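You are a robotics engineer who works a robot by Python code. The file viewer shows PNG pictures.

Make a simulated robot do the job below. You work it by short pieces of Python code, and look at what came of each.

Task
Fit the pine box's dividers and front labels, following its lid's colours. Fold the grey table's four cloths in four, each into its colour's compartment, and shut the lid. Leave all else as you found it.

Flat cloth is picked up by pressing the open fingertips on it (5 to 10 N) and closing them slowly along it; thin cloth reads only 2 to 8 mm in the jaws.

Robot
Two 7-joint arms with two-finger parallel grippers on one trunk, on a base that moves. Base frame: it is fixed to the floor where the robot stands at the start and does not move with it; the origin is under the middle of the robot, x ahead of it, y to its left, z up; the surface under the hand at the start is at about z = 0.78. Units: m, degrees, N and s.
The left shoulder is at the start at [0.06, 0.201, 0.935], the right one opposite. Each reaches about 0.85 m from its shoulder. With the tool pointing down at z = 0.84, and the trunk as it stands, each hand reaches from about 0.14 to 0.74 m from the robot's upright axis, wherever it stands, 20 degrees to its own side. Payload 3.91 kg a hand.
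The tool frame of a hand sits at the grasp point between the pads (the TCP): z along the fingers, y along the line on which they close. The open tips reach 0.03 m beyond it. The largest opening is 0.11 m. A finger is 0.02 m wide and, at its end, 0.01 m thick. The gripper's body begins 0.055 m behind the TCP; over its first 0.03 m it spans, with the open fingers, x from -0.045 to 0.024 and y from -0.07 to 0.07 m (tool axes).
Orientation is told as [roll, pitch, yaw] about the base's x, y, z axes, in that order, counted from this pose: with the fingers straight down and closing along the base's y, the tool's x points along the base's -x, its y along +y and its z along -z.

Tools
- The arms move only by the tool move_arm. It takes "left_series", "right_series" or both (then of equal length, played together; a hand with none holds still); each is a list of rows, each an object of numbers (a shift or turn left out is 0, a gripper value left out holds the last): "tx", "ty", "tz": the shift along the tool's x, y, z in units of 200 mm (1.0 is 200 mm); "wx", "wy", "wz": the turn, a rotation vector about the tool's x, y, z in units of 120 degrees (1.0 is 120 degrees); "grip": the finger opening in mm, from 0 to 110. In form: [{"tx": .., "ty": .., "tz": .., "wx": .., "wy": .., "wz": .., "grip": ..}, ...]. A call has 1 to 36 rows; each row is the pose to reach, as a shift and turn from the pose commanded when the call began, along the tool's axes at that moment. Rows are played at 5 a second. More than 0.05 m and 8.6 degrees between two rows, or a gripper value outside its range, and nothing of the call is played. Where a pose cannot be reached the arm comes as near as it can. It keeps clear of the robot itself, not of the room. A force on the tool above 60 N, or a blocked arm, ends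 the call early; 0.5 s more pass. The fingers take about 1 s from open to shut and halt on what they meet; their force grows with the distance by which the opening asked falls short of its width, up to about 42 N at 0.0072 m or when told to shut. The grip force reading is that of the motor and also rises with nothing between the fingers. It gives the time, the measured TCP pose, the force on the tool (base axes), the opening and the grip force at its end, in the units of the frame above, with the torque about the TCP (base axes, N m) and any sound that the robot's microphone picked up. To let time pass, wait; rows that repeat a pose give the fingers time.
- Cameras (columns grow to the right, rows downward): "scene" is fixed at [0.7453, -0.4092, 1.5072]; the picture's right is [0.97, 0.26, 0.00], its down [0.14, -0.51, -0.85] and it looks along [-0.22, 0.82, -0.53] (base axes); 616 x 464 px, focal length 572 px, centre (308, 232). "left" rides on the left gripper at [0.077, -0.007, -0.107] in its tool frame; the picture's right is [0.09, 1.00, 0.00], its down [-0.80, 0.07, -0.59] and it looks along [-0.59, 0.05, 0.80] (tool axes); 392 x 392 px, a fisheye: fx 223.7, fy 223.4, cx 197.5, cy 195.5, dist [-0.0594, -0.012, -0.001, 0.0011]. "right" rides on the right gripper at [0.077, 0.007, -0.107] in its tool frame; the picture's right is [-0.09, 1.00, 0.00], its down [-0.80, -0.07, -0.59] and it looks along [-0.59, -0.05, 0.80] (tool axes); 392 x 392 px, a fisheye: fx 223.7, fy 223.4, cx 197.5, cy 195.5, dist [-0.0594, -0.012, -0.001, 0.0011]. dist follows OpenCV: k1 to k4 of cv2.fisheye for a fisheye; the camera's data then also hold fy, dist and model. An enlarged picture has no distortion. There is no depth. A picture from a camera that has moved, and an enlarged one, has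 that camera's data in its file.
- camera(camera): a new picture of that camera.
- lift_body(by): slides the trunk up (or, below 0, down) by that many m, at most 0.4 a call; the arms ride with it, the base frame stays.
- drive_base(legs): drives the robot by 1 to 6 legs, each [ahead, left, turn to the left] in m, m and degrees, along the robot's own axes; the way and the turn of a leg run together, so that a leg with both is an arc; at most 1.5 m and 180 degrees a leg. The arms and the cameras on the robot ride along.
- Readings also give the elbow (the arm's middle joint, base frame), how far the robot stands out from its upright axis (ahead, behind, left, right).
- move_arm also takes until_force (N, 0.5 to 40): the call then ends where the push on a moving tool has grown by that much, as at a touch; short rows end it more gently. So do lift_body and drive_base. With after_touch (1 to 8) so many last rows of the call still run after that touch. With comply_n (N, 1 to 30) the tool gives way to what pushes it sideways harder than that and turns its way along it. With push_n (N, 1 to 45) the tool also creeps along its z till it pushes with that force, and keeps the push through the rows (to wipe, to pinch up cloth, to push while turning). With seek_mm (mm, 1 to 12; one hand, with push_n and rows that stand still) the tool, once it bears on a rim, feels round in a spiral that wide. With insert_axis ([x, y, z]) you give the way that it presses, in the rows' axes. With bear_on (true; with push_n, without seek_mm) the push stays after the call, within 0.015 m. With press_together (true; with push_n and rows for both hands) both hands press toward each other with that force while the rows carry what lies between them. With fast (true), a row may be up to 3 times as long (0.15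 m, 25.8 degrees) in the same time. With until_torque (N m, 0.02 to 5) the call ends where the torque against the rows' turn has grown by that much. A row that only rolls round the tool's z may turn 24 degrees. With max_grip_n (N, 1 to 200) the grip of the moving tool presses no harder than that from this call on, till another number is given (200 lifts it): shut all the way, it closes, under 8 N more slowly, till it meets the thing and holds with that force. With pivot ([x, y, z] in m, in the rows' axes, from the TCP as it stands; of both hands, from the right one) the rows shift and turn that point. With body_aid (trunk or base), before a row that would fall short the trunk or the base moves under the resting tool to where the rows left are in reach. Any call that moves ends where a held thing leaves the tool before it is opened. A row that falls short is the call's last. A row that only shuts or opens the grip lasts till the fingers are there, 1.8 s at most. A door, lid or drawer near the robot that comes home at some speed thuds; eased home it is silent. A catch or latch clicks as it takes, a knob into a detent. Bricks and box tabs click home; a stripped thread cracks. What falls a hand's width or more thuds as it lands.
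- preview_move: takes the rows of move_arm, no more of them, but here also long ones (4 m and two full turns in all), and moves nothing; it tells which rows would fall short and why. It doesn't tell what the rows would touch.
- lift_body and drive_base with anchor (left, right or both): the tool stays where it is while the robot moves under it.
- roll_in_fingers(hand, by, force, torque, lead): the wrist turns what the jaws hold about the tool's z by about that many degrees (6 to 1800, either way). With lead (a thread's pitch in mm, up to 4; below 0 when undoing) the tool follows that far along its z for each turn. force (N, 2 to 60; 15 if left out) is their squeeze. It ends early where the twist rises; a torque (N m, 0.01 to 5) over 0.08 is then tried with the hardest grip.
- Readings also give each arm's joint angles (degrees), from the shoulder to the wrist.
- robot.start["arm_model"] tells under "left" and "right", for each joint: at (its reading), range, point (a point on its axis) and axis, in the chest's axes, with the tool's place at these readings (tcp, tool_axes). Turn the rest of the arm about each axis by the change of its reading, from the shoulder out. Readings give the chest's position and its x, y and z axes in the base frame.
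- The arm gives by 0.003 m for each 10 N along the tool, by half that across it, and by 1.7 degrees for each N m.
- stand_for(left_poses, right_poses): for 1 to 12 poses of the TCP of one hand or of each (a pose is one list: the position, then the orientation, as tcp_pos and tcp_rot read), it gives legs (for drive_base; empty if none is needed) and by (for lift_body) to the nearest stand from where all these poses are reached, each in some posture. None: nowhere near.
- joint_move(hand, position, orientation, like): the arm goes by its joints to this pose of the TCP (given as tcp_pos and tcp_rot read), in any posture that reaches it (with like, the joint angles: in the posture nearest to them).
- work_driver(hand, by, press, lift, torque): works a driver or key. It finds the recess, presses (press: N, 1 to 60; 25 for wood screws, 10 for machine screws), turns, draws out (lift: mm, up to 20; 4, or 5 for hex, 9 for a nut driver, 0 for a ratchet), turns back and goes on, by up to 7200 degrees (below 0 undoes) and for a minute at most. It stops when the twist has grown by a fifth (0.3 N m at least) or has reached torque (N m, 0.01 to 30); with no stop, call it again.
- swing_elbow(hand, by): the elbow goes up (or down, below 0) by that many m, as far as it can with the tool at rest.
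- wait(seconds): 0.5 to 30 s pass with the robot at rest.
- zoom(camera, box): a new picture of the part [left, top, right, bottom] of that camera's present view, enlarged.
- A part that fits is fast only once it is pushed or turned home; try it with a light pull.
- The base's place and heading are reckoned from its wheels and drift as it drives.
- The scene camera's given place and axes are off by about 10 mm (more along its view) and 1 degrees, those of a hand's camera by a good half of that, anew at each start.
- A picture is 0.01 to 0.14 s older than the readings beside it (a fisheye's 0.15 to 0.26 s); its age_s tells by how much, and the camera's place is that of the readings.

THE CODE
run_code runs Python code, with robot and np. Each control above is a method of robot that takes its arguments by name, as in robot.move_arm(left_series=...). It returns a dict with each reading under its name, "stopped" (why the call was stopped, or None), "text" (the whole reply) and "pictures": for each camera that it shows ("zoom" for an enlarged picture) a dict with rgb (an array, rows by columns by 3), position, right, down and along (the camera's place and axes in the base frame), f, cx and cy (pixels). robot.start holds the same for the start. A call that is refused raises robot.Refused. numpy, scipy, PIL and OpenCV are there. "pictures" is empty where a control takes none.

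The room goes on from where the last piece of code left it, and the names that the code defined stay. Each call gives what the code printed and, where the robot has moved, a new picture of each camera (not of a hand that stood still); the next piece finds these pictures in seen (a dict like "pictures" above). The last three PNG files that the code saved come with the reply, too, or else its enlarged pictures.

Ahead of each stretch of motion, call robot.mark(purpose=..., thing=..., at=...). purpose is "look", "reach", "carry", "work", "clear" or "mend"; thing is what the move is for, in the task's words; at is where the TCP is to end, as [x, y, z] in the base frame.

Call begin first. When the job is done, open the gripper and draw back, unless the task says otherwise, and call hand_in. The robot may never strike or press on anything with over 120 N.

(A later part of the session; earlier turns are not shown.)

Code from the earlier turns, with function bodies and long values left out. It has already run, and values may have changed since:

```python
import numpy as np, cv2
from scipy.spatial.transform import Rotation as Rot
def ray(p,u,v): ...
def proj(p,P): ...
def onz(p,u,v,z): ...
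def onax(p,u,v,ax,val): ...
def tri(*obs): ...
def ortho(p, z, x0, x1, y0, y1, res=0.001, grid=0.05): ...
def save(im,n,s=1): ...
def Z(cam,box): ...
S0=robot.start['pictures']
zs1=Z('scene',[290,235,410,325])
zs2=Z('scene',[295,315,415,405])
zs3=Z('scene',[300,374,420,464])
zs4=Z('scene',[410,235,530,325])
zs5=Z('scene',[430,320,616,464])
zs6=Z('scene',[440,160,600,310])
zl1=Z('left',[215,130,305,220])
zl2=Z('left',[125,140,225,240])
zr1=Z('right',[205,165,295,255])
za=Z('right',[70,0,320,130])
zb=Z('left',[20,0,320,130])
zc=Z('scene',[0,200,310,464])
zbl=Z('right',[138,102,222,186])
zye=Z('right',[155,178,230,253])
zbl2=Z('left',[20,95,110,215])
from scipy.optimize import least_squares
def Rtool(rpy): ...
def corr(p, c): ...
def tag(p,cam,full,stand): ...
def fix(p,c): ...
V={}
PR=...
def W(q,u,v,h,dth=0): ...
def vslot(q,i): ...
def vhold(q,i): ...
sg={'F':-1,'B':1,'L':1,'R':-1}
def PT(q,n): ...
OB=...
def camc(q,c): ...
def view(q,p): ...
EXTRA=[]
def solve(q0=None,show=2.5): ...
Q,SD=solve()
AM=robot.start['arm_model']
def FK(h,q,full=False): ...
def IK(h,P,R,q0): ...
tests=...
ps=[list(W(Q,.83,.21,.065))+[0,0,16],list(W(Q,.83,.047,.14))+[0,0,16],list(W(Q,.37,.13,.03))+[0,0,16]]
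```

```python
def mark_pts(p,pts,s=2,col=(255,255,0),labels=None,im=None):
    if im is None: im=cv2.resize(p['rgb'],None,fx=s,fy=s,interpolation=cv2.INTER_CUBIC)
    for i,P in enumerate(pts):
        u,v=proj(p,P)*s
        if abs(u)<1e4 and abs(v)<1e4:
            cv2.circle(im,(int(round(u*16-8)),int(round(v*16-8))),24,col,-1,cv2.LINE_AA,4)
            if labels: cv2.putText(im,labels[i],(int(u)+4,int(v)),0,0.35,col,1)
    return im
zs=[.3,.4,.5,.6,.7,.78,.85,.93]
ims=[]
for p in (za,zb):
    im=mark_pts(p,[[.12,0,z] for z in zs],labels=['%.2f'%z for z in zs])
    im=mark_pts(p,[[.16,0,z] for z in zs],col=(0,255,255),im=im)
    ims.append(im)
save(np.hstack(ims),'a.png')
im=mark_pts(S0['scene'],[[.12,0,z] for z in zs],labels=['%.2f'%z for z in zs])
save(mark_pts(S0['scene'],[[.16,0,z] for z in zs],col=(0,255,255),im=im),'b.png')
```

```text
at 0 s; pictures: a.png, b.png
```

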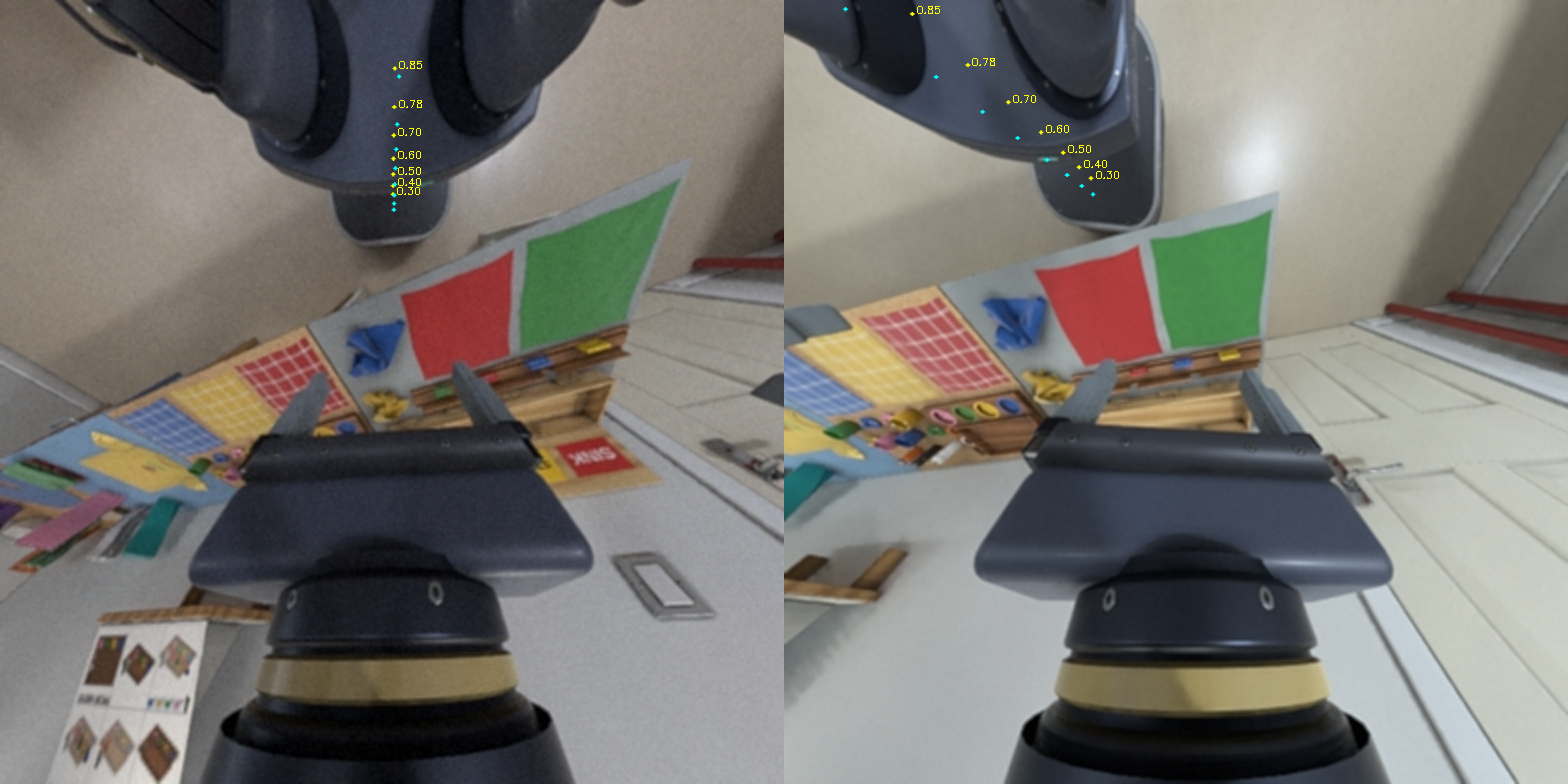

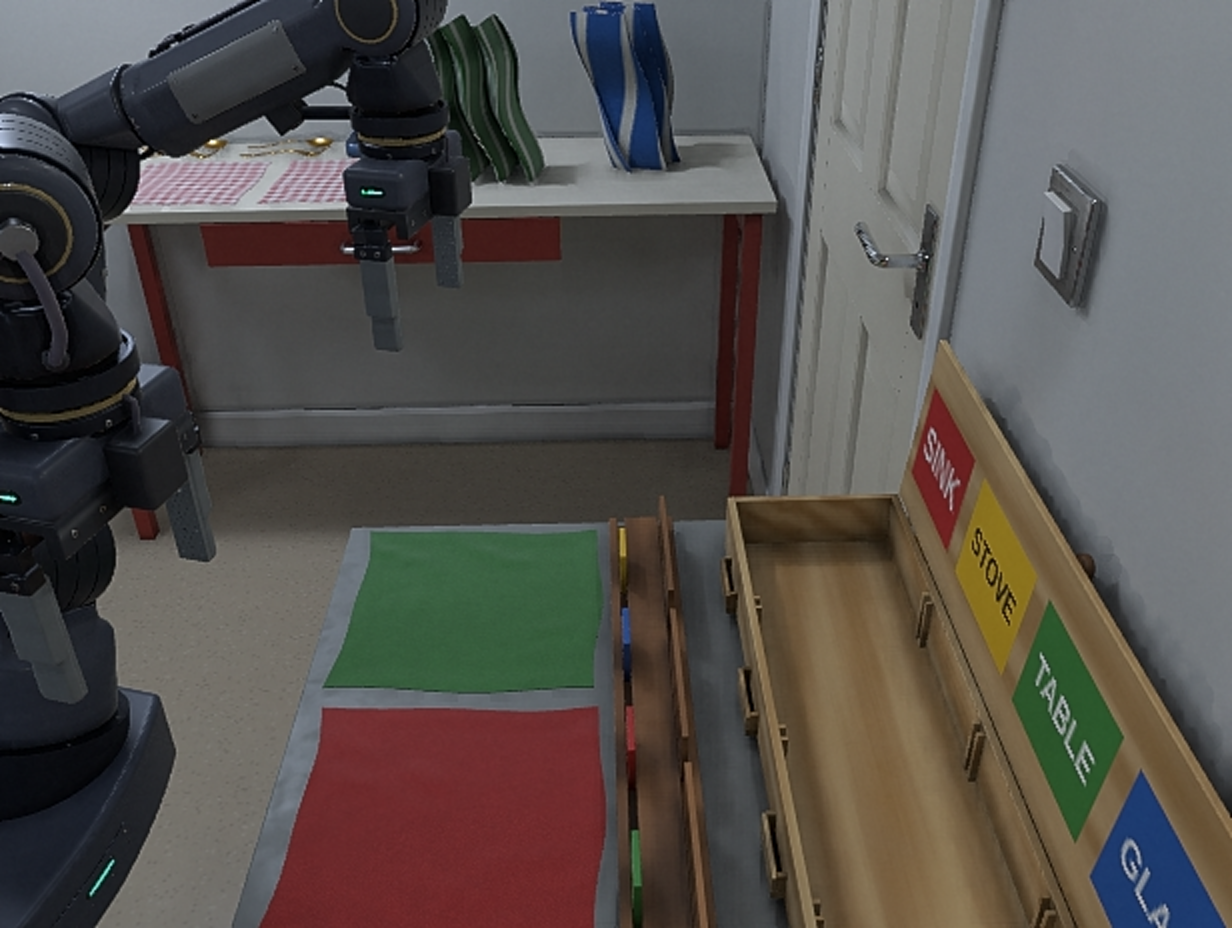

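```python
zt1=Z('scene',[0,330,150,464])
zt2=Z('right',[170,2,250,50]);zt3=Z('left',[70,2,190,60])
for p in (zt2,zt3): print({a:b for a,b in p.items() if a!='rgb'})
for y in (-.08,.08):
    print(y,onax(S0['scene'],51,439,1,y),onax(S0['left'],100,19,1,y),onax(S0['right'],225,16,1,y))
print(tri((S0['scene'],51,439),(S0['left'],100,19)))
print(tri((S0['scene'],51,439),(S0['right'],225,16)))
```

```text
{'position': array([ 0.299 , -0.0193,  1.2543]), 'right': array([ 0.0908,  0.9959, -0.0021]), 'down': array([ 0.8006, -0.0718,  0.5948]), 'along': array([ 0.5923, -0.0556, -0.8038]), 'f': 672.4, 'cx': 133.8, 'cy': 926.3, 'age_s': 0.173}
{'position': array([0.318 , 0.3234, 1.2778]), 'right': array([-0.0867,  0.9962, -0.0027]), 'down': array([0.8012, 0.0713, 0.5941]), 'along': array([ 0.592 ,  0.0494, -0.8045]), 'f': 186.2, 'cx': 399.1, 'cy': 399.1, 'age_s': 0.171}
-0.08 [ 0.36380695 -0.08        0.97730632] [ 0.11975264 -0.08        0.42657771] [ 0.39118911 -0.08        1.70488912]
0.08 [0.17839112 0.08       0.71976383] [0.19838322 0.08       0.76419686] [0.14818651 0.08       0.5171748 ]
(array([0.19242   , 0.068025  , 0.73906651]), [0.0001, 0.0001])
(array([0.20169987, 0.05190098, 0.75816736]), [0.0061, 0.0061])
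at 0 s; pictures: 023_zoom.png, 024_zoom.png, 025_zoom.png
```

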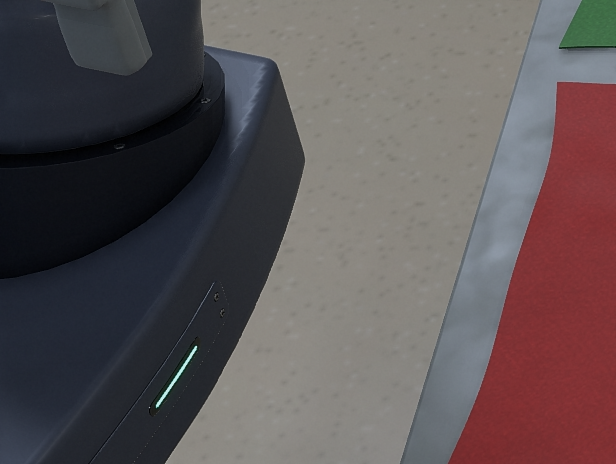

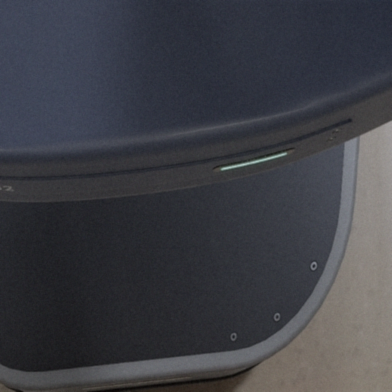

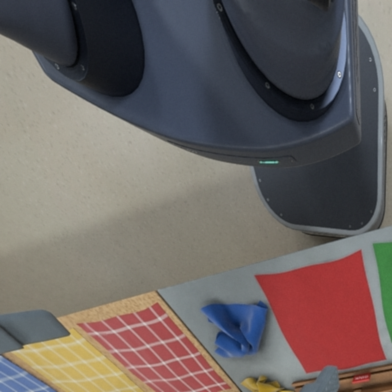

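```python
print(tri((zt1,275,62),(zt3,357,118)),tri((zt1,305,160),(zt3,361,143)))
th=Q['th']
def uv2xy(u,v): return np.array([np.cos(th)*u-np.sin(th)*v,np.sin(th)*u+np.cos(th)*v])
def leg_to(r,u,v,hd=None):
    x,y,h=r['robot x, y, heading'];hd=np.degrees(th) if hd is None else hd
    d=uv2xy(u,v)-[x,y];dt=np.radians(hd-h);a=-(np.radians(h)+dt/2)
    d=np.array([np.cos(a)*d[0]-np.sin(a)*d[1],np.sin(a)*d[0]+np.cos(a)*d[1]])/np.sinc(dt/2/np.pi)
    return [float(d[0]),float(d[1]),float(hd-h)]
robot.mark(purpose='reach',thing="the pine box's dividers",at=[0.56,0.49,0.93])
r=robot.lift_body(by=0.17,anchor='both');print(r['text'])
leg=leg_to(r,0.18,0.04);print(leg)
r=robot.drive_base(legs=[leg]);print(r['text'])
```

```text
(array([0.13839959, 0.23825706, 0.76757988]), [0.0002, 0.0002]) (array([0.14315872, 0.2336898 , 0.70053792]), [0.0005, 0.0005])
time_s: 2.9
left_tcp_pos: [0.3949, 0.3302, 1.1704]
left_tcp_rot: [-0.1, 0.1, 0.0]
left_force: [0.1, -0.1, 0.3]
left_wrist_torque: [0.01, 0.02, -0.01]
left_finger_gap: 0.1099
left_gripper_force: 0.1
left_joint angles: [1.4, 4.2, -3.4, 92.5, -19.9, 82.1, -2.3]
left_elbow: [0.085, 0.318, 1.419]
right_tcp_pos: [0.3758, -0.0266, 1.1463]
right_tcp_rot: [-0.1, 0.1, -0.1]
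right_force: [-0.2, 0.3, -0.1]
right_wrist_torque: [-0.04, -0.02, 0.0]
right_finger_gap: 0.1099
right_gripper_force: 0.1
right_joint angles: [-41.0, 21.3, -3.3, 95.6, -15.0, 76.3, 43.1]
right_elbow: [0.153, -0.234, 1.426]
trunk travel left (down, up): [-0.549, 0.041]
robot x, y, heading: [0.0032, -0.0002, -0.0]
stands out: [0.44, 0.29, 0.4, 0.3]
chest position: [0.0015, 0.0007, 1.1027]
chest axes: [[1.0, 0.0, -0.0014], [0.0, 1.0, -0.0006], [0.0014, 0.0006, 1.0]]
[0.1701158763312303, 0.06544323034092252, 15.952277360826553]
time_s: 4.8
left_tcp_pos: [0.4492, 0.5151, 1.1708]
left_tcp_rot: [-0.1, 0.1, 16.0]
left_force: [0.0, 0.1, 0.1]
left_wrist_torque: [-0.02, 0.0, -0.01]
left_finger_gap: 0.1099
left_gripper_force: 0.1
left_joint angles: [1.4, 4.2, -3.4, 92.3, -19.9, 82.2, -2.3]
left_elbow: [0.154, 0.417, 1.419]
right_tcp_pos: [0.5293, 0.1669, 1.1468]
right_tcp_rot: [-0.1, 0.1, 15.9]
right_force: [-0.1, 0.4, 0.1]
right_wrist_torque: [-0.05, -0.01, 0.0]
right_finger_gap: 0.1099
right_gripper_force: 0.0
right_joint angles: [-41.0, 21.3, -3.3, 95.4, -15.0, 76.4, 43.1]
right_elbow: [0.371, -0.094, 1.426]
trunk travel left (down, up): [-0.547, 0.043]
robot x, y, heading: [0.1649, 0.09, 15.8]
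stands out: [0.44, 0.29, 0.4, 0.3]
chest position: [0.1618, 0.0896, 1.1027]
chest axes: [[0.9611, 0.2761, -0.0018], [-0.2761, 0.9611, -0.0009], [0.0015, 0.0013, 1.0]]
at 5 s; pictures: scene, right, left
```

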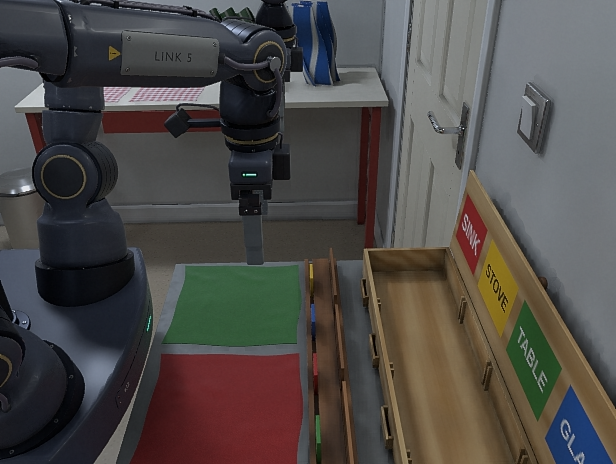

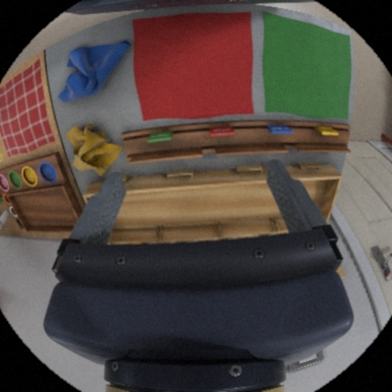

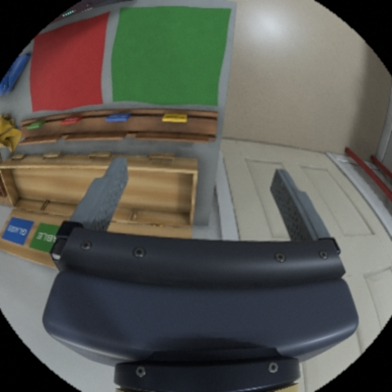

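```python
STAND=1
def ZV(name,cam,box,sig=1.0):
    full=robot.camera(camera=cam)['pictures'][cam] if cam not in CUR else CUR[cam]
    p=tag(Z(cam,box),cam,full,STAND if cam!='scene' else 0);p['sig']=sig;V[name]=p;return p
CUR=dict(seen)
ZV('a1','left',[135,100,225,190]);ZV('a2','left',[45,100,135,190]);ZV('a3','left',[120,150,210,240])
```

```text
at 5 s; pictures: 029_zoom.png, 030_zoom.png, 031_zoom.png
```

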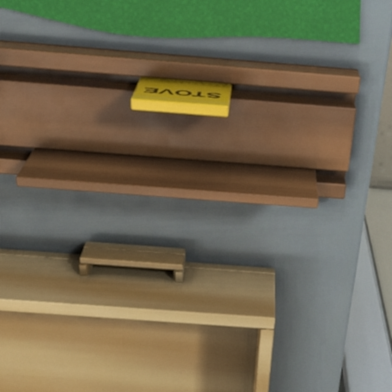

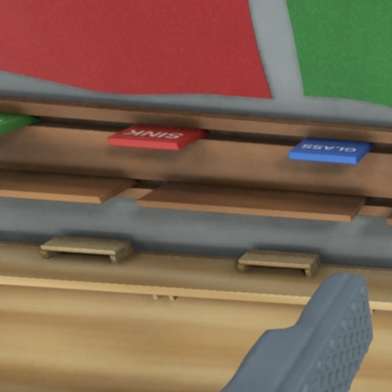

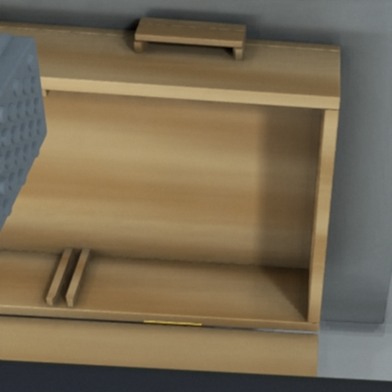

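```python
ZV('a4','right',[115,110,205,200]);ZV('a5','right',[200,110,300,210]);ZV('a6','right',[145,165,245,250])
```

```text
at 5 s; pictures: 032_zoom.png, 033_zoom.png, 034_zoom.png
```

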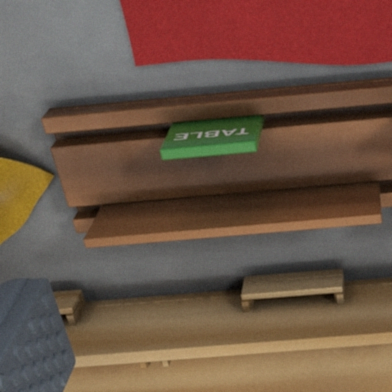

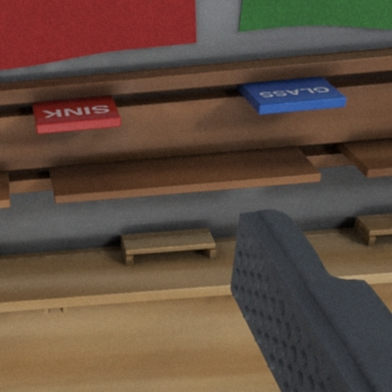

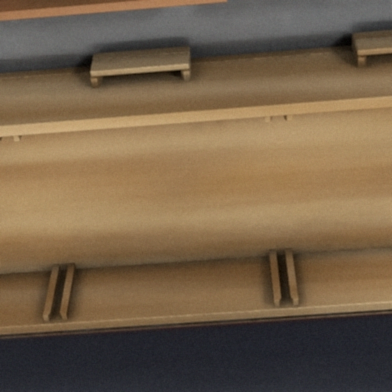

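```python
OB['zl2'].pop('pl_3_FL');OB['zs5'].pop('rib_2_BLowu')
OB['a1']=dict(c_g1=(360,43),lab_y_FR=(131,101),lab_y_BR=(131,109),lab_y_FL=(229,107),lab_y_BL=(228,116),div_1_FR=(18,177),div_1_BR=(17,185),div_1_FL=(318,198),div_1_BL=(318,207),pl_1_FR=(80,257),pl_1_FL=(184,264),box_FoLou=(275,317),box_FiLou=(275,329))
OB['a2']=dict(c_r1=(272,98),c_g2=(304,96),lab_r_FR=(110,138),lab_r_BR=(108,144),lab_r_FL=(181,143),lab_r_BL=(179,150),lab_b_FR=(291,152),lab_b_BR=(289,159),lab_b_FL=(358,157),lab_b_BL=(356,164),div_2_FR=(140,200),div_2_BR=(138,206),div_2_FL=(353,215),div_2_BL=(351,221),div_3_FL=(102,197),div_3_BL=(100,203),pl_3_FR=(42,246),pl_3_FL=(116,250),pl_2_FR=(238,260),pl_2_FL=(311,264))
OB['a3']=dict(pl_1_FR=(135,33),pl_1_FL=(244,41),box_FoLou=(340,97),box_FiLou=(339,109),box_BiLou=(319,322),box_BiLiu=(308,322),rib_1_BRotu=(46,299),rib_1_BLotu=(73,301),rib_1_BRitu=(52,299),rib_1_BLitu=(66,300))
OB['a4']=dict(c_r2=(136,66),lab_g_FR=(161,149),lab_g_BR=(162,159),lab_g_FL=(257,142),lab_g_BL=(257,152),div_3_FR=(85,239),div_3_BR=(86,247),div_3_FL=(381,214),div_3_BL=(382,222),pl_3_FR=(242,294),pl_3_FL=(343,286))
OB['a5']=dict(c_r1=(196,43),c_g2=(238,32),lab_r_FR=(37,124),lab_r_BR=(38,134),lab_r_FL=(119,118),lab_r_BL=(120,127),lab_b_FR=(259,105),lab_b_BR=(261,114),lab_b_FL=(344,99),lab_b_BL=(347,107),div_2_FR=(54,193),div_2_BR=(55,201),div_2_FL=(318,174),div_2_BL=(320,181),pl_2_FR=(125,250),pl_2_FL=(215,243),div_1_FR=(365,170),div_1_BR=(367,177))
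OB['a6']=dict(pl_3_FR=(90,71),pl_3_FL=(190,64),rib_3_BRotu=(43,314),rib_3_BLotu=(66,313),rib_3_BRitu=(49,314),rib_3_BLitu=(60,313),rib_2_BRotu=(274,299),rib_2_BLotu=(298,298),rib_2_BRitu=(280,299),rib_2_BLitu=(292,298))
PR.update(b0x=(0,.006),b0y=(0,.006),b0t=(0,.01))
Q,SD=solve(Q)
def showq(keys=None): print(' '.join('%s=%.4f(%.1f)'%(k,Q[k],SD[k]*1e3) for k in Q if keys is None or any(k.startswith(a) for a in keys)))
showq()
```

```text
rms 0.984106252535299
('zs4', 'box_BiLid', array([-2.7,  0.6]))
('zl2', 'lab_r_FR', array([-1.1,  3.1]))
('zl2', 'lab_r_BR', array([2.8, 2.1]))
('zl2', 'lab_r_BL', array([ 2.6, -1.1]))
('zl2', 'div_2_BR', array([ 3.1, -0.4]))
('zl2', 'div_3_BL', array([ 2.6, -2.3]))
('zye', 'pl_4_FR', array([ 0.7, -4.2]))
('zye', 'pl_4_FL', array([-2.3, -4.3]))
('a2', 'lab_r_BR', array([3. , 0.7]))
('a2', 'lab_r_FL', array([-3.5, -0.4]))
('a2', 'div_2_FR', array([-2.7, -0.6]))
('a2', 'div_2_FL', array([-2.9,  0.6]))
('a5', 'lab_b_BR', array([-2.6,  0.1]))
('a5', 'lab_b_BL', array([-2.9, -0.3]))
('a5', 'div_2_FR', array([0.5, 2.6]))
('a5', 'div_1_FR', array([ 3.2, -0.5]))
th=0.2806(5.2) zt=0.7791(3.4) uF=0.7428(3.5) t=0.0078(0.2) D=0.1783(1.4) vL=0.3808(4.6) pitch=0.1641(1.2) H=0.0648(0.7) fl=0.0107(0.6) hp=0.0038(0.2) hg=0.0069(0.2) hw=0.0610(0.5) hz=0.0283(0.4) hz2=0.0304(0.5) hs=0.0042(0.2) hb=0.0050(10.0) rd=0.0061(0.2) rw=0.0037(0.2) rg=0.0094(0.3) rz=0.0621(0.6) thr=0.0004(1.1) ul=0.6329(3.2) lt=0.0053(0.1) lw=0.0487(0.4) lz=0.0522(0.5) ud=0.6761(3.3) dt=0.0049(0.2) dw=0.1596(1.2) dz=0.0571(0.5) vy=0.3233(4.5) vb=0.1950(4.4) vr=0.0667(4.4) vg=-0.0612(4.7) vd1=0.3185(4.5) vd2=0.1308(4.4) vd3=-0.0563(4.7) uly=-0.0002(0.6) ulb=-0.0002(0.5) ulr=0.0001(0.5) ulg=0.0003(0.6) ud1=-0.0003(0.6) ud2=-0.0000(0.6) ud3=0.0003(0.6) scene0=0.0108(5.0) scene1=0.0045(3.1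) scene2=-0.0091(6.7) scene3=-0.0033(1.3) scene4=-0.0081(4.5) scene5=0.0084(3.1) left0=-0.0044(3.7) left1=-0.0009(2.9) left2=-0.0008(2.7) left3=0.0056(2.7) left4=-0.0006(3.4) left5=0.0077(4.2) right0=0.0061(3.7) right1=-0.0012(2.8) right2=-0.0018(2.7) right3=0.0125(2.5) right4=0.0098(3.9) right5=0.0004(4.3) g1u=0.6058(3.2) g1v=0.4158(4.8) g2u=0.6019(3.1) g2v=0.1690(4.4) r1u=0.6062(3.1) r1v=0.1441(4.4) r2u=0.6014(3.2) r2v=-0.1018(4.9) g3u=0.3584(3.5) g3v=0.4202(5.2) g4u=0.3553(3.4) g4v=0.1770(4.7) r3u=0.3585(3.4) r3v=0.1505(4.6) r4u=0.3516(3.3) r4v=-0.0952(5.0) so=-0.0009(0.3) b0x=0.0012(1.6) b0y=0.0039(1.8) b0t=0.0013(1.2)
at 5 s; pictures: none, as the robot has not moved
```

```python
def pose(r,h): return np.array(r[h+'_tcp_pos']),Rtool(r[h+'_tcp_rot'])
LAST=r
ims=[]
for h in('left','right'):
    P,R=pose(r,h);row=[]
    for s,box in((-1,[70,150,150,230]),(1,[255,155,335,235])):
        p=ZV('f%s%d'%(h[0],s),h,box if h=='left' else [box[0]-5,box[1]+ (5 if s<0 else -5),box[2]-5,box[3]+(5 if s<0 else -5)]);p['tcp']=(P,R)
        pts=[P+R@[x,s*0.055,0.03] for x in(.01,-.01)]+[P+R@[x,s*0.055,0.0] for x in(.01,-.01)]+[P+R@[.01,s*0.065,0.03]]
        row.append(mark_pts(view(Q,p),pts,s=1.5))
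    ims.append(np.hstack(row))
save(np.vstack(ims),'a.png')
```

```text
at 5 s; pictures: a.png
```

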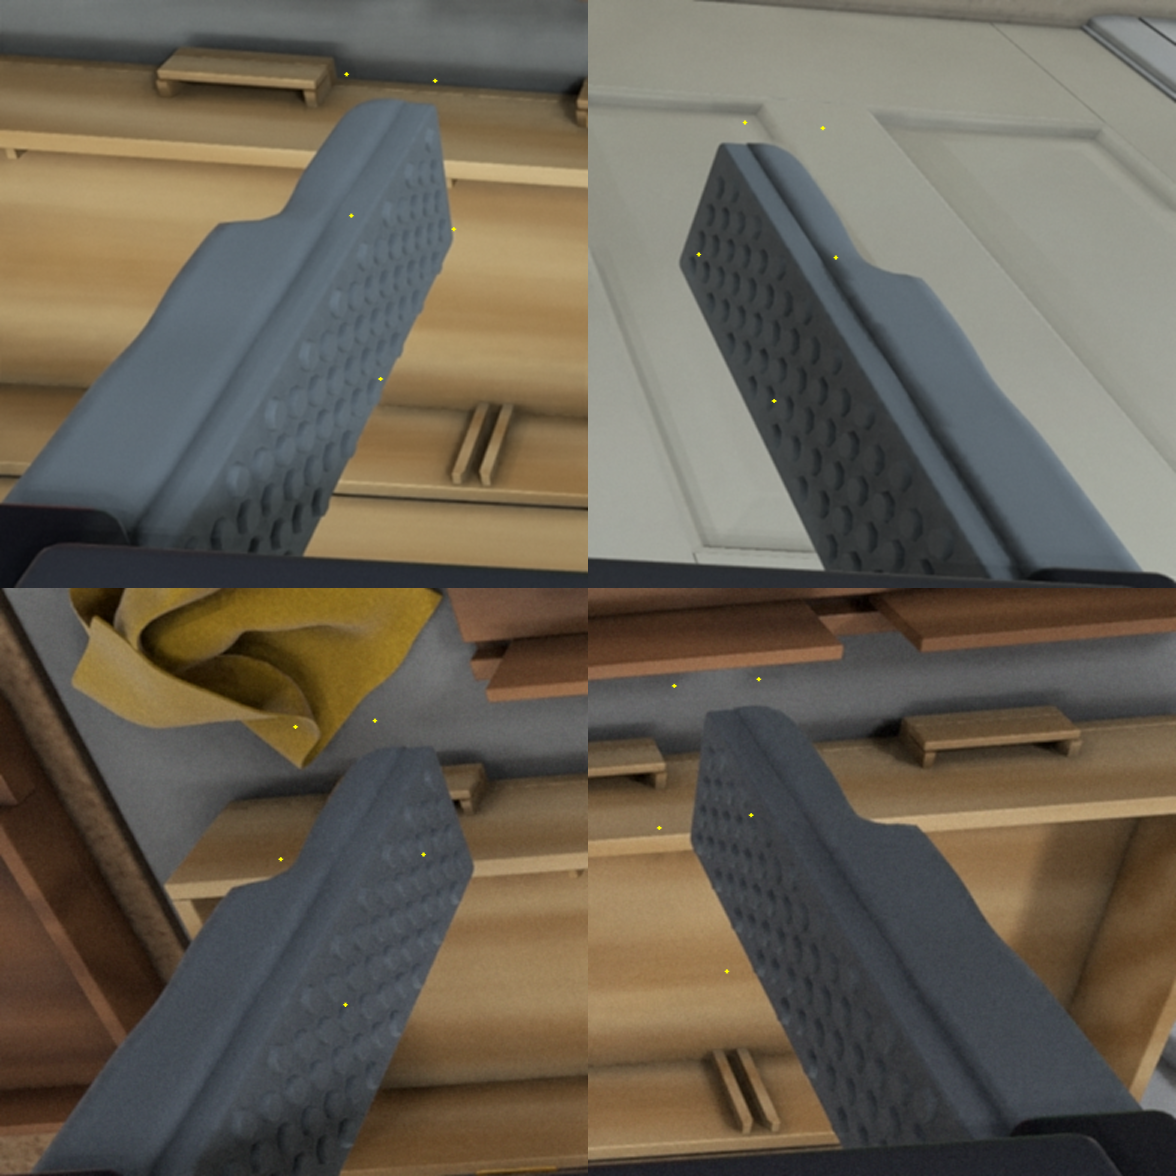

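```python
PR.update(fw=(.009,.001),fy=(0,.0005),ft=(.0295,.0007))
FO=[('fl-1',-1,.11,(436,107),(453,238),1.5),('fl1',1,.11,(134,145),(92,264),1.5),('fr-1',-1,.11,(433,162),(473,284),1.5),('fr1',1,.11,(119,126),(103,255),1.5)]
def fres(q):
    o=[]
    for n,s,g,a,b,sc in FO:
        p=V[n];P,R=p['tcp'];pp=fix(p,camc(q,p['cam']))
        o.append((proj(pp,[P+R@[x*q['fw'],s*(g/2+q['fy']),q['ft']] for x in(1,-1)])-np.array([a,b])/sc)/1.5)
    return np.array(o)
EXTRA[:]=[fres]
Q,SD=solve(Q,show=3.5);showq();print(fres(Q).round(1).reshape(-1,4))
```

```text
rms 0.9842362166840631
('zye', 'pl_4_FR', array([ 0.7, -4.1]))
('zye', 'pl_4_FL', array([-2.3, -4.4]))
th=0.2789(1.7) zt=0.7739(2.1) uF=0.7424(1.3) t=0.0079(0.2) D=0.1811(0.6) vL=0.3829(1.2) pitch=0.1668(0.5) H=0.0657(0.6) fl=0.0108(0.6) hp=0.0039(0.2) hg=0.0070(0.1) hw=0.0620(0.3) hz=0.0286(0.4) hz2=0.0308(0.4) hs=0.0043(0.2) hb=0.0050(10.0) rd=0.0062(0.2) rw=0.0037(0.2) rg=0.0095(0.3) rz=0.0630(0.5) thr=0.0004(1.1) ul=0.6308(1.2) lt=0.0054(0.1) lw=0.0494(0.2) lz=0.0529(0.4) ud=0.6747(1.3) dt=0.0049(0.2) dw=0.1621(0.5) dz=0.0579(0.4) vy=0.3245(1.1) vb=0.1942(1.1) vr=0.0638(1.2) vg=-0.0662(1.4) vd1=0.3196(1.2) vd2=0.1289(1.2) vd3=-0.0611(1.4) uly=-0.0002(0.6) ulb=-0.0002(0.5) ulr=0.0001(0.5) ulg=0.0003(0.6) ud1=-0.0003(0.6) ud2=-0.0000(0.6) ud3=0.0003(0.6) scene0=0.0102(1.9) scene1=0.0055(2.1) scene2=-0.0221(2.8) scene3=-0.0032(1.3) scene4=-0.0071(1.8) scene5=0.0091(1.6) left0=-0.0029(0.3) left1=-0.0022(0.6) left2=-0.0049(1.4) left3=0.0058(2.3) left4=-0.0021(1.7) left5=0.0086(1.4) right0=0.0006(0.5) right1=-0.0033(0.6) right2=-0.0059(1.4) right3=0.0123(2.3) right4=0.0103(2.6) right5=0.0024(1.5) g1u=0.6033(1.2) g1v=0.4184(1.3) g2u=0.5993(1.1) g2v=0.1677(1.2) r1u=0.6037(1.1) r1v=0.1424(1.2) r2u=0.5988(1.2) r2v=-0.1072(1.6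) g3u=0.3521(1.7) g3v=0.4228(2.6) g4u=0.3489(1.5) g4v=0.1758(2.0) r3u=0.3521(1.5) r3v=0.1490(1.9) r4u=0.3450(1.2) r4v=-0.1007(1.9) so=-0.0010(0.3) b0x=-0.0003(0.6) b0y=0.0007(1.0) b0t=0.0009(1.2) fw=0.0093(0.1) fy=-0.0001(0.5) ft=0.0295(0.7)
[[ 0.  -0.1  0.1  1.1]
 [-0.3 -0.5  0.4 -0.5]
 [-0.4 -0.2  0.  -0.9]
 [-0.   0.8  0.1  0.2]]
at 5 s; pictures: none, as the robot has not moved
```

```python
from scipy.spatial.transform import Slerp
def standT():
    s=STAND
    if 'b%dx'%s in Q: return Rot.from_rotvec([Q.get('b%da'%s,0),Q.get('b%db'%s,0),Q['b%dt'%s]]).as_matrix(),np.array([Q['b%dx'%s],Q['b%dy'%s],0])
    return np.eye(3),np.zeros(3)
def Rz(a): return Rot.from_rotvec([0,0,a]).as_matrix()
def B(u,v,h):
    R,t=standT();return R.T@(W(Q,u,v,h)-t)
def toT(P,world=False):
    R,t=standT()
    P=np.asarray(P,float)
    if not world: P=P@R.T+t
    return P@Rz(Q['th'])-[0,0,Q['zt']]
def RT(yaw=0,pitch=0,roll=0):
    return standT()[0].T@Rz(Q['th'])@Rtool([roll,pitch,yaw])
def wp(u,v,h,yaw=0,pitch=0,roll=0,g=None): return (B(u,v,h),RT(yaw,pitch,roll),g)
GR={'left':110.,'right':110.}
def dense(h,wps,blend):
    P0,R0=pose(LAST,h);Ps=[P0];Rs=[R0];Gs=[GR[h]]
    for P,R,g in wps: Ps.append(P);Rs.append(R);Gs.append(Gs[-1] if g is None else g)
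    return np.array(Ps),Rot.from_matrix(Rs),np.array(Gs,float)
def plan(paths,step=.04,ang=7.5,blend=.03,ease=True):
    # paths: {hand:[waypoints]}, same count for each hand; shared timing
    D={h:dense(h,w,blend) for h,w in paths.items()};n=len(next(iter(paths.values())))
    L=np.zeros(n)
    for h,(Ps,Rs,Gs) in D.items():
        L=np.maximum(L,np.maximum(np.linalg.norm(np.diff(Ps,axis=0),axis=1)/step,np.degrees((Rs[1:]*Rs[:-1].inv()).magnitude())/ang))
    L=np.maximum(L,.3);S=np.r_[0,np.cumsum(L)];T=S[-1]
    N=max(1,int(np.ceil(T+(1.5 if ease and T>1 else 0))))
    if ease and N>2:
        w=np.ones(N);w[0]=.55;w[-1]=.35
        if N>4: w[-2]=.75
        s=np.cumsum(w)/w.sum()*T
    else: s=np.arange(1,N+1)/N*T
    out={}
    for h,(Ps,Rs,Gs) in D.items():
        sl=Slerp(S,Rs);rows=[]
        for si in s:
            b=min(blend/step,si,T-si);ss=np.clip(si+np.linspace(-b,b,9),0,T)
            P=np.array([np.interp(ss,S,Ps[:,k]).mean() for k in range(3)])
            rows.append((P,sl(ss).mean().as_matrix(),float(np.interp(si,S,Gs))))
        out[h]=rows
    return out
def torows(h,poses):
    P0,R0=pose(LAST,h);rows=[]
    for P,R,g in poses:
        t=R0.T@(P-P0)/.2;w=Rot.from_matrix(R0.T@R).as_rotvec(degrees=True)/120
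        d=dict(tx=t[0],ty=t[1],tz=t[2],wx=w[0],wy=w[1],wz=w[2])
        if g is not None: d['grip']=g
        rows.append({k:round(float(x),5) for k,x in d.items()})
    return rows
def rep(r,hs=('left','right')):
    if r.get('stopped'): print('STOPPED:',r['stopped'])
    for h in hs:
        P,R=pose(r,h);e=Rot.from_matrix(Rz(-Q['th'])@standT()[0]@R@np.diag([-1.,1,-1])).as_euler('xyz',degrees=True)
        print(h,'t=%.1f'%r['time_s'],'uvh',toT(P).round(4),'rpy',e.round(1),'F',(np.array(r[h+'_force'])@Rz(Q['th'])).round(1),'gap',r[h+'_finger_gap'],'gf',r[h+'_gripper_force'],'q',np.round(r[h+'_joint angles']).astype(int).tolist())
    std=('time_s','left_','right_','trunk travel','robot x','stands out','chest')
    for l in r['text'].split('\n'):
        if not l.startswith(std) and l.strip(): print('  >',l)
def run(rows,quiet=False,**kw):
    global LAST,CUR
    r=robot.move_arm(**{h+'_series':x for h,x in rows.items()},**kw);LAST=r;CUR=dict(r['pictures'])
    for h,x in rows.items():
        gs=[a['grip'] for a in x if 'grip' in a]
        if gs: GR[h]=gs[-1]
    if not quiet or r.get('stopped'): rep(r,list(rows))
    return r
def go(left=None,right=None,step=.04,ang=7.5,blend=.03,ease=True,hold=0,preview=False,quiet=False,**kw):
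    paths={h:w for h,w in(('left',left),('right',right)) if w}
    pl=plan(paths,step,ang,blend,ease);rows={h:torows(h,p+[p[-1]]*hold) for h,p in pl.items()}
    if preview:
        print(len(next(iter(rows.values()))),'rows:',robot.preview_move(**{h+'_series':x for h,x in rows.items()})['text']);return
    return run(rows,quiet,**kw)
def grip(left=None,right=None,n=1,**kw):
    return run({h:[{'grip':float(g)}]*n for h,g in(('left',left),('right',right)) if g is not None},**kw)
def mk(p,t,P): robot.mark(purpose=p,thing=t,at=[round(float(a),3) for a in P])
L=[wp(Q['ud'],Q['vd1'],.125,-90,g=36)];R_=[wp(Q['ud'],Q['vd3'],.125,90,g=36)]
go(L,R_,preview=True)
mk('reach','dividers',L[0][0]);go(L,R_)
```

```text
14 rows: every row is in reach
left t=9.6 uvh [0.6735 0.3194 0.1254] rpy [ -0.1   0.2 -90. ] F [ 2.9  1.1 -0.7] gap 0.0357 gf 0.0 q [13, 41, 5, 95, -34, 46, -75]
right t=9.6 uvh [ 0.6731 -0.0613  0.1262] rpy [-0.  -0.1 90.2] F [0.2 0.4 1. ] gap 0.036 gf 0.1 q [-7, 50, 7, 94, -35, 47, -51]
  > left joints allow a turn about the tool's z of: [110.0, -320.0]
  > right joints allow a turn about the tool's z of: [290.0, -140.0]
at 10 s; pictures: scene, right, left
```

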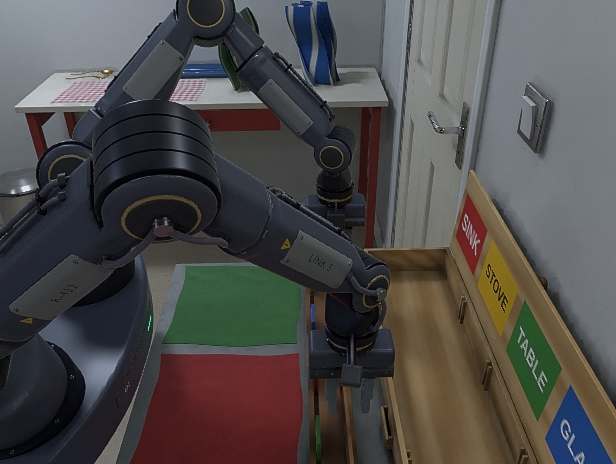

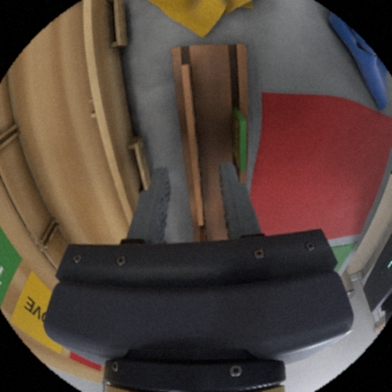

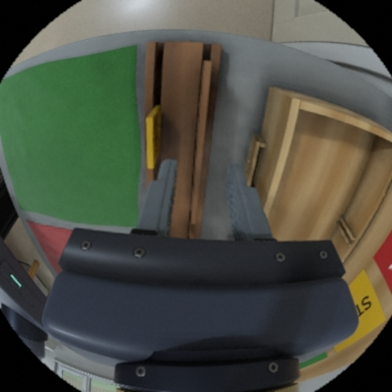

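```python
CUR=dict(seen)
def ZP(name,cam,keys,margin=12,minw=66,sig=1.0,extra=None):
    full=tag(CUR[cam],cam,CUR[cam],STAND if cam!='scene' else 0)
    pts=np.array([PT(Q,k) if isinstance(k,str) else k for k in keys]);uv=proj(view(Q,full),pts)
    c=(uv.max(0)+uv.min(0))/2;w=max(minw,(uv.max(0)-uv.min(0)).max()+2*margin)/2
    Hh,Ww=full['rgb'].shape[:2];wx=w*Ww/Hh
    c=np.clip(c,[wx,w],[Ww-wx,Hh-w])
    p=ZV(name,cam,[c[0]-wx,c[1]-w,c[0]+wx,c[1]+w],sig)
    if cam!='scene': p['tcp']=pose(LAST,cam)
    uv=proj(view(Q,p),pts);print(name,{k:tuple(int(round(a)) for a in x) for k,x in zip(keys,uv) if isinstance(k,str)})
    return mark_pts(view(Q,p),pts,s=1)
def tile(ims,n=3):
    H_=max(i.shape[0] for i in ims);W_=max(i.shape[1] for i in ims)
    ims=[np.pad(i,((0,H_-i.shape[0]),(0,W_-i.shape[1]),(0,0))) for i in ims];ims+=[np.zeros_like(ims[0])]*(-len(ims)%n)
    return np.vstack([np.hstack(ims[i:i+n]) for i in range(0,len(ims),n)])
def ZP2(name,cam,keys,**k):
    ZP(name,cam,keys,**k);p=V[name];return mark_pts(view(Q,p),[PT(Q,a) if isinstance(a,str) else a for a in keys],s=2,col=(255,0,255))
i1=ZP2('b1','left',['div_1_FL','div_1_BL','lab_y_FL','lab_y_BL','lab_y_FR','lab_y_BR','c_g1'])
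i2=ZP2('b2','left',['box_FoLou','box_FiLou','pl_1_FL','pl_1_BL','sb_1_FLo','sb_1_BLo'])
i3=ZP2('b3','left',['div_1_FR','div_1_BR'],minw=100)
i4=ZP2('b4','right',['div_3_FR','div_3_BR','lab_g_FR','lab_g_BR','c_r2'])
i5=ZP2('b5','right',['pl_3_FR','pl_3_BR','rib_3_FRotu','rib_3_FLotu','pl_4_FL','pl_4_BL'])
i6=ZP2('b6','right',['div_3_FL','div_3_BL','lab_g_FL','lab_g_BL'],minw=100)
save(tile([i1,i2],2),'a.png');save(tile([i3,i4],2),'b.png');save(tile([i5,i6],2),'c.png')
```

```text
b1 {'div_1_FL': (276, 142), 'div_1_BL': (290, 144), 'lab_y_FL': (167, 273), 'lab_y_BL': (179, 273), 'lab_y_FR': (172, 369), 'lab_y_BR': (182, 370), 'c_g1': (124, 78)}
b2 {'box_FoLou': (248, 100), 'box_FiLou': (291, 104), 'pl_1_FL': (59, 328), 'pl_1_BL': (74, 329), 'sb_1_FLo': (76, 333), 'sb_1_BLo': (104, 335)}
b3 {'div_1_FR': (189, 187), 'div_1_BR': (205, 188)}
b4 {'div_3_FR': (85, 144), 'div_3_BR': (67, 146), 'lab_g_FR': (238, 321), 'lab_g_BR': (221, 322), 'c_r2': (292, 233)}
b5 {'pl_3_FR': (321, 370), 'pl_3_BR': (315, 370), 'rib_3_FRotu': (216, 275), 'rib_3_FLotu': (231, 314), 'pl_4_FL': (264, 151), 'pl_4_BL': (256, 152)}
b6 {'div_3_FL': (120, 296), 'div_3_BL': (104, 297), 'lab_g_FL': (277, 92), 'lab_g_BL': (256, 94)}
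at 10 s; pictures: a.png, b.png, c.png
```

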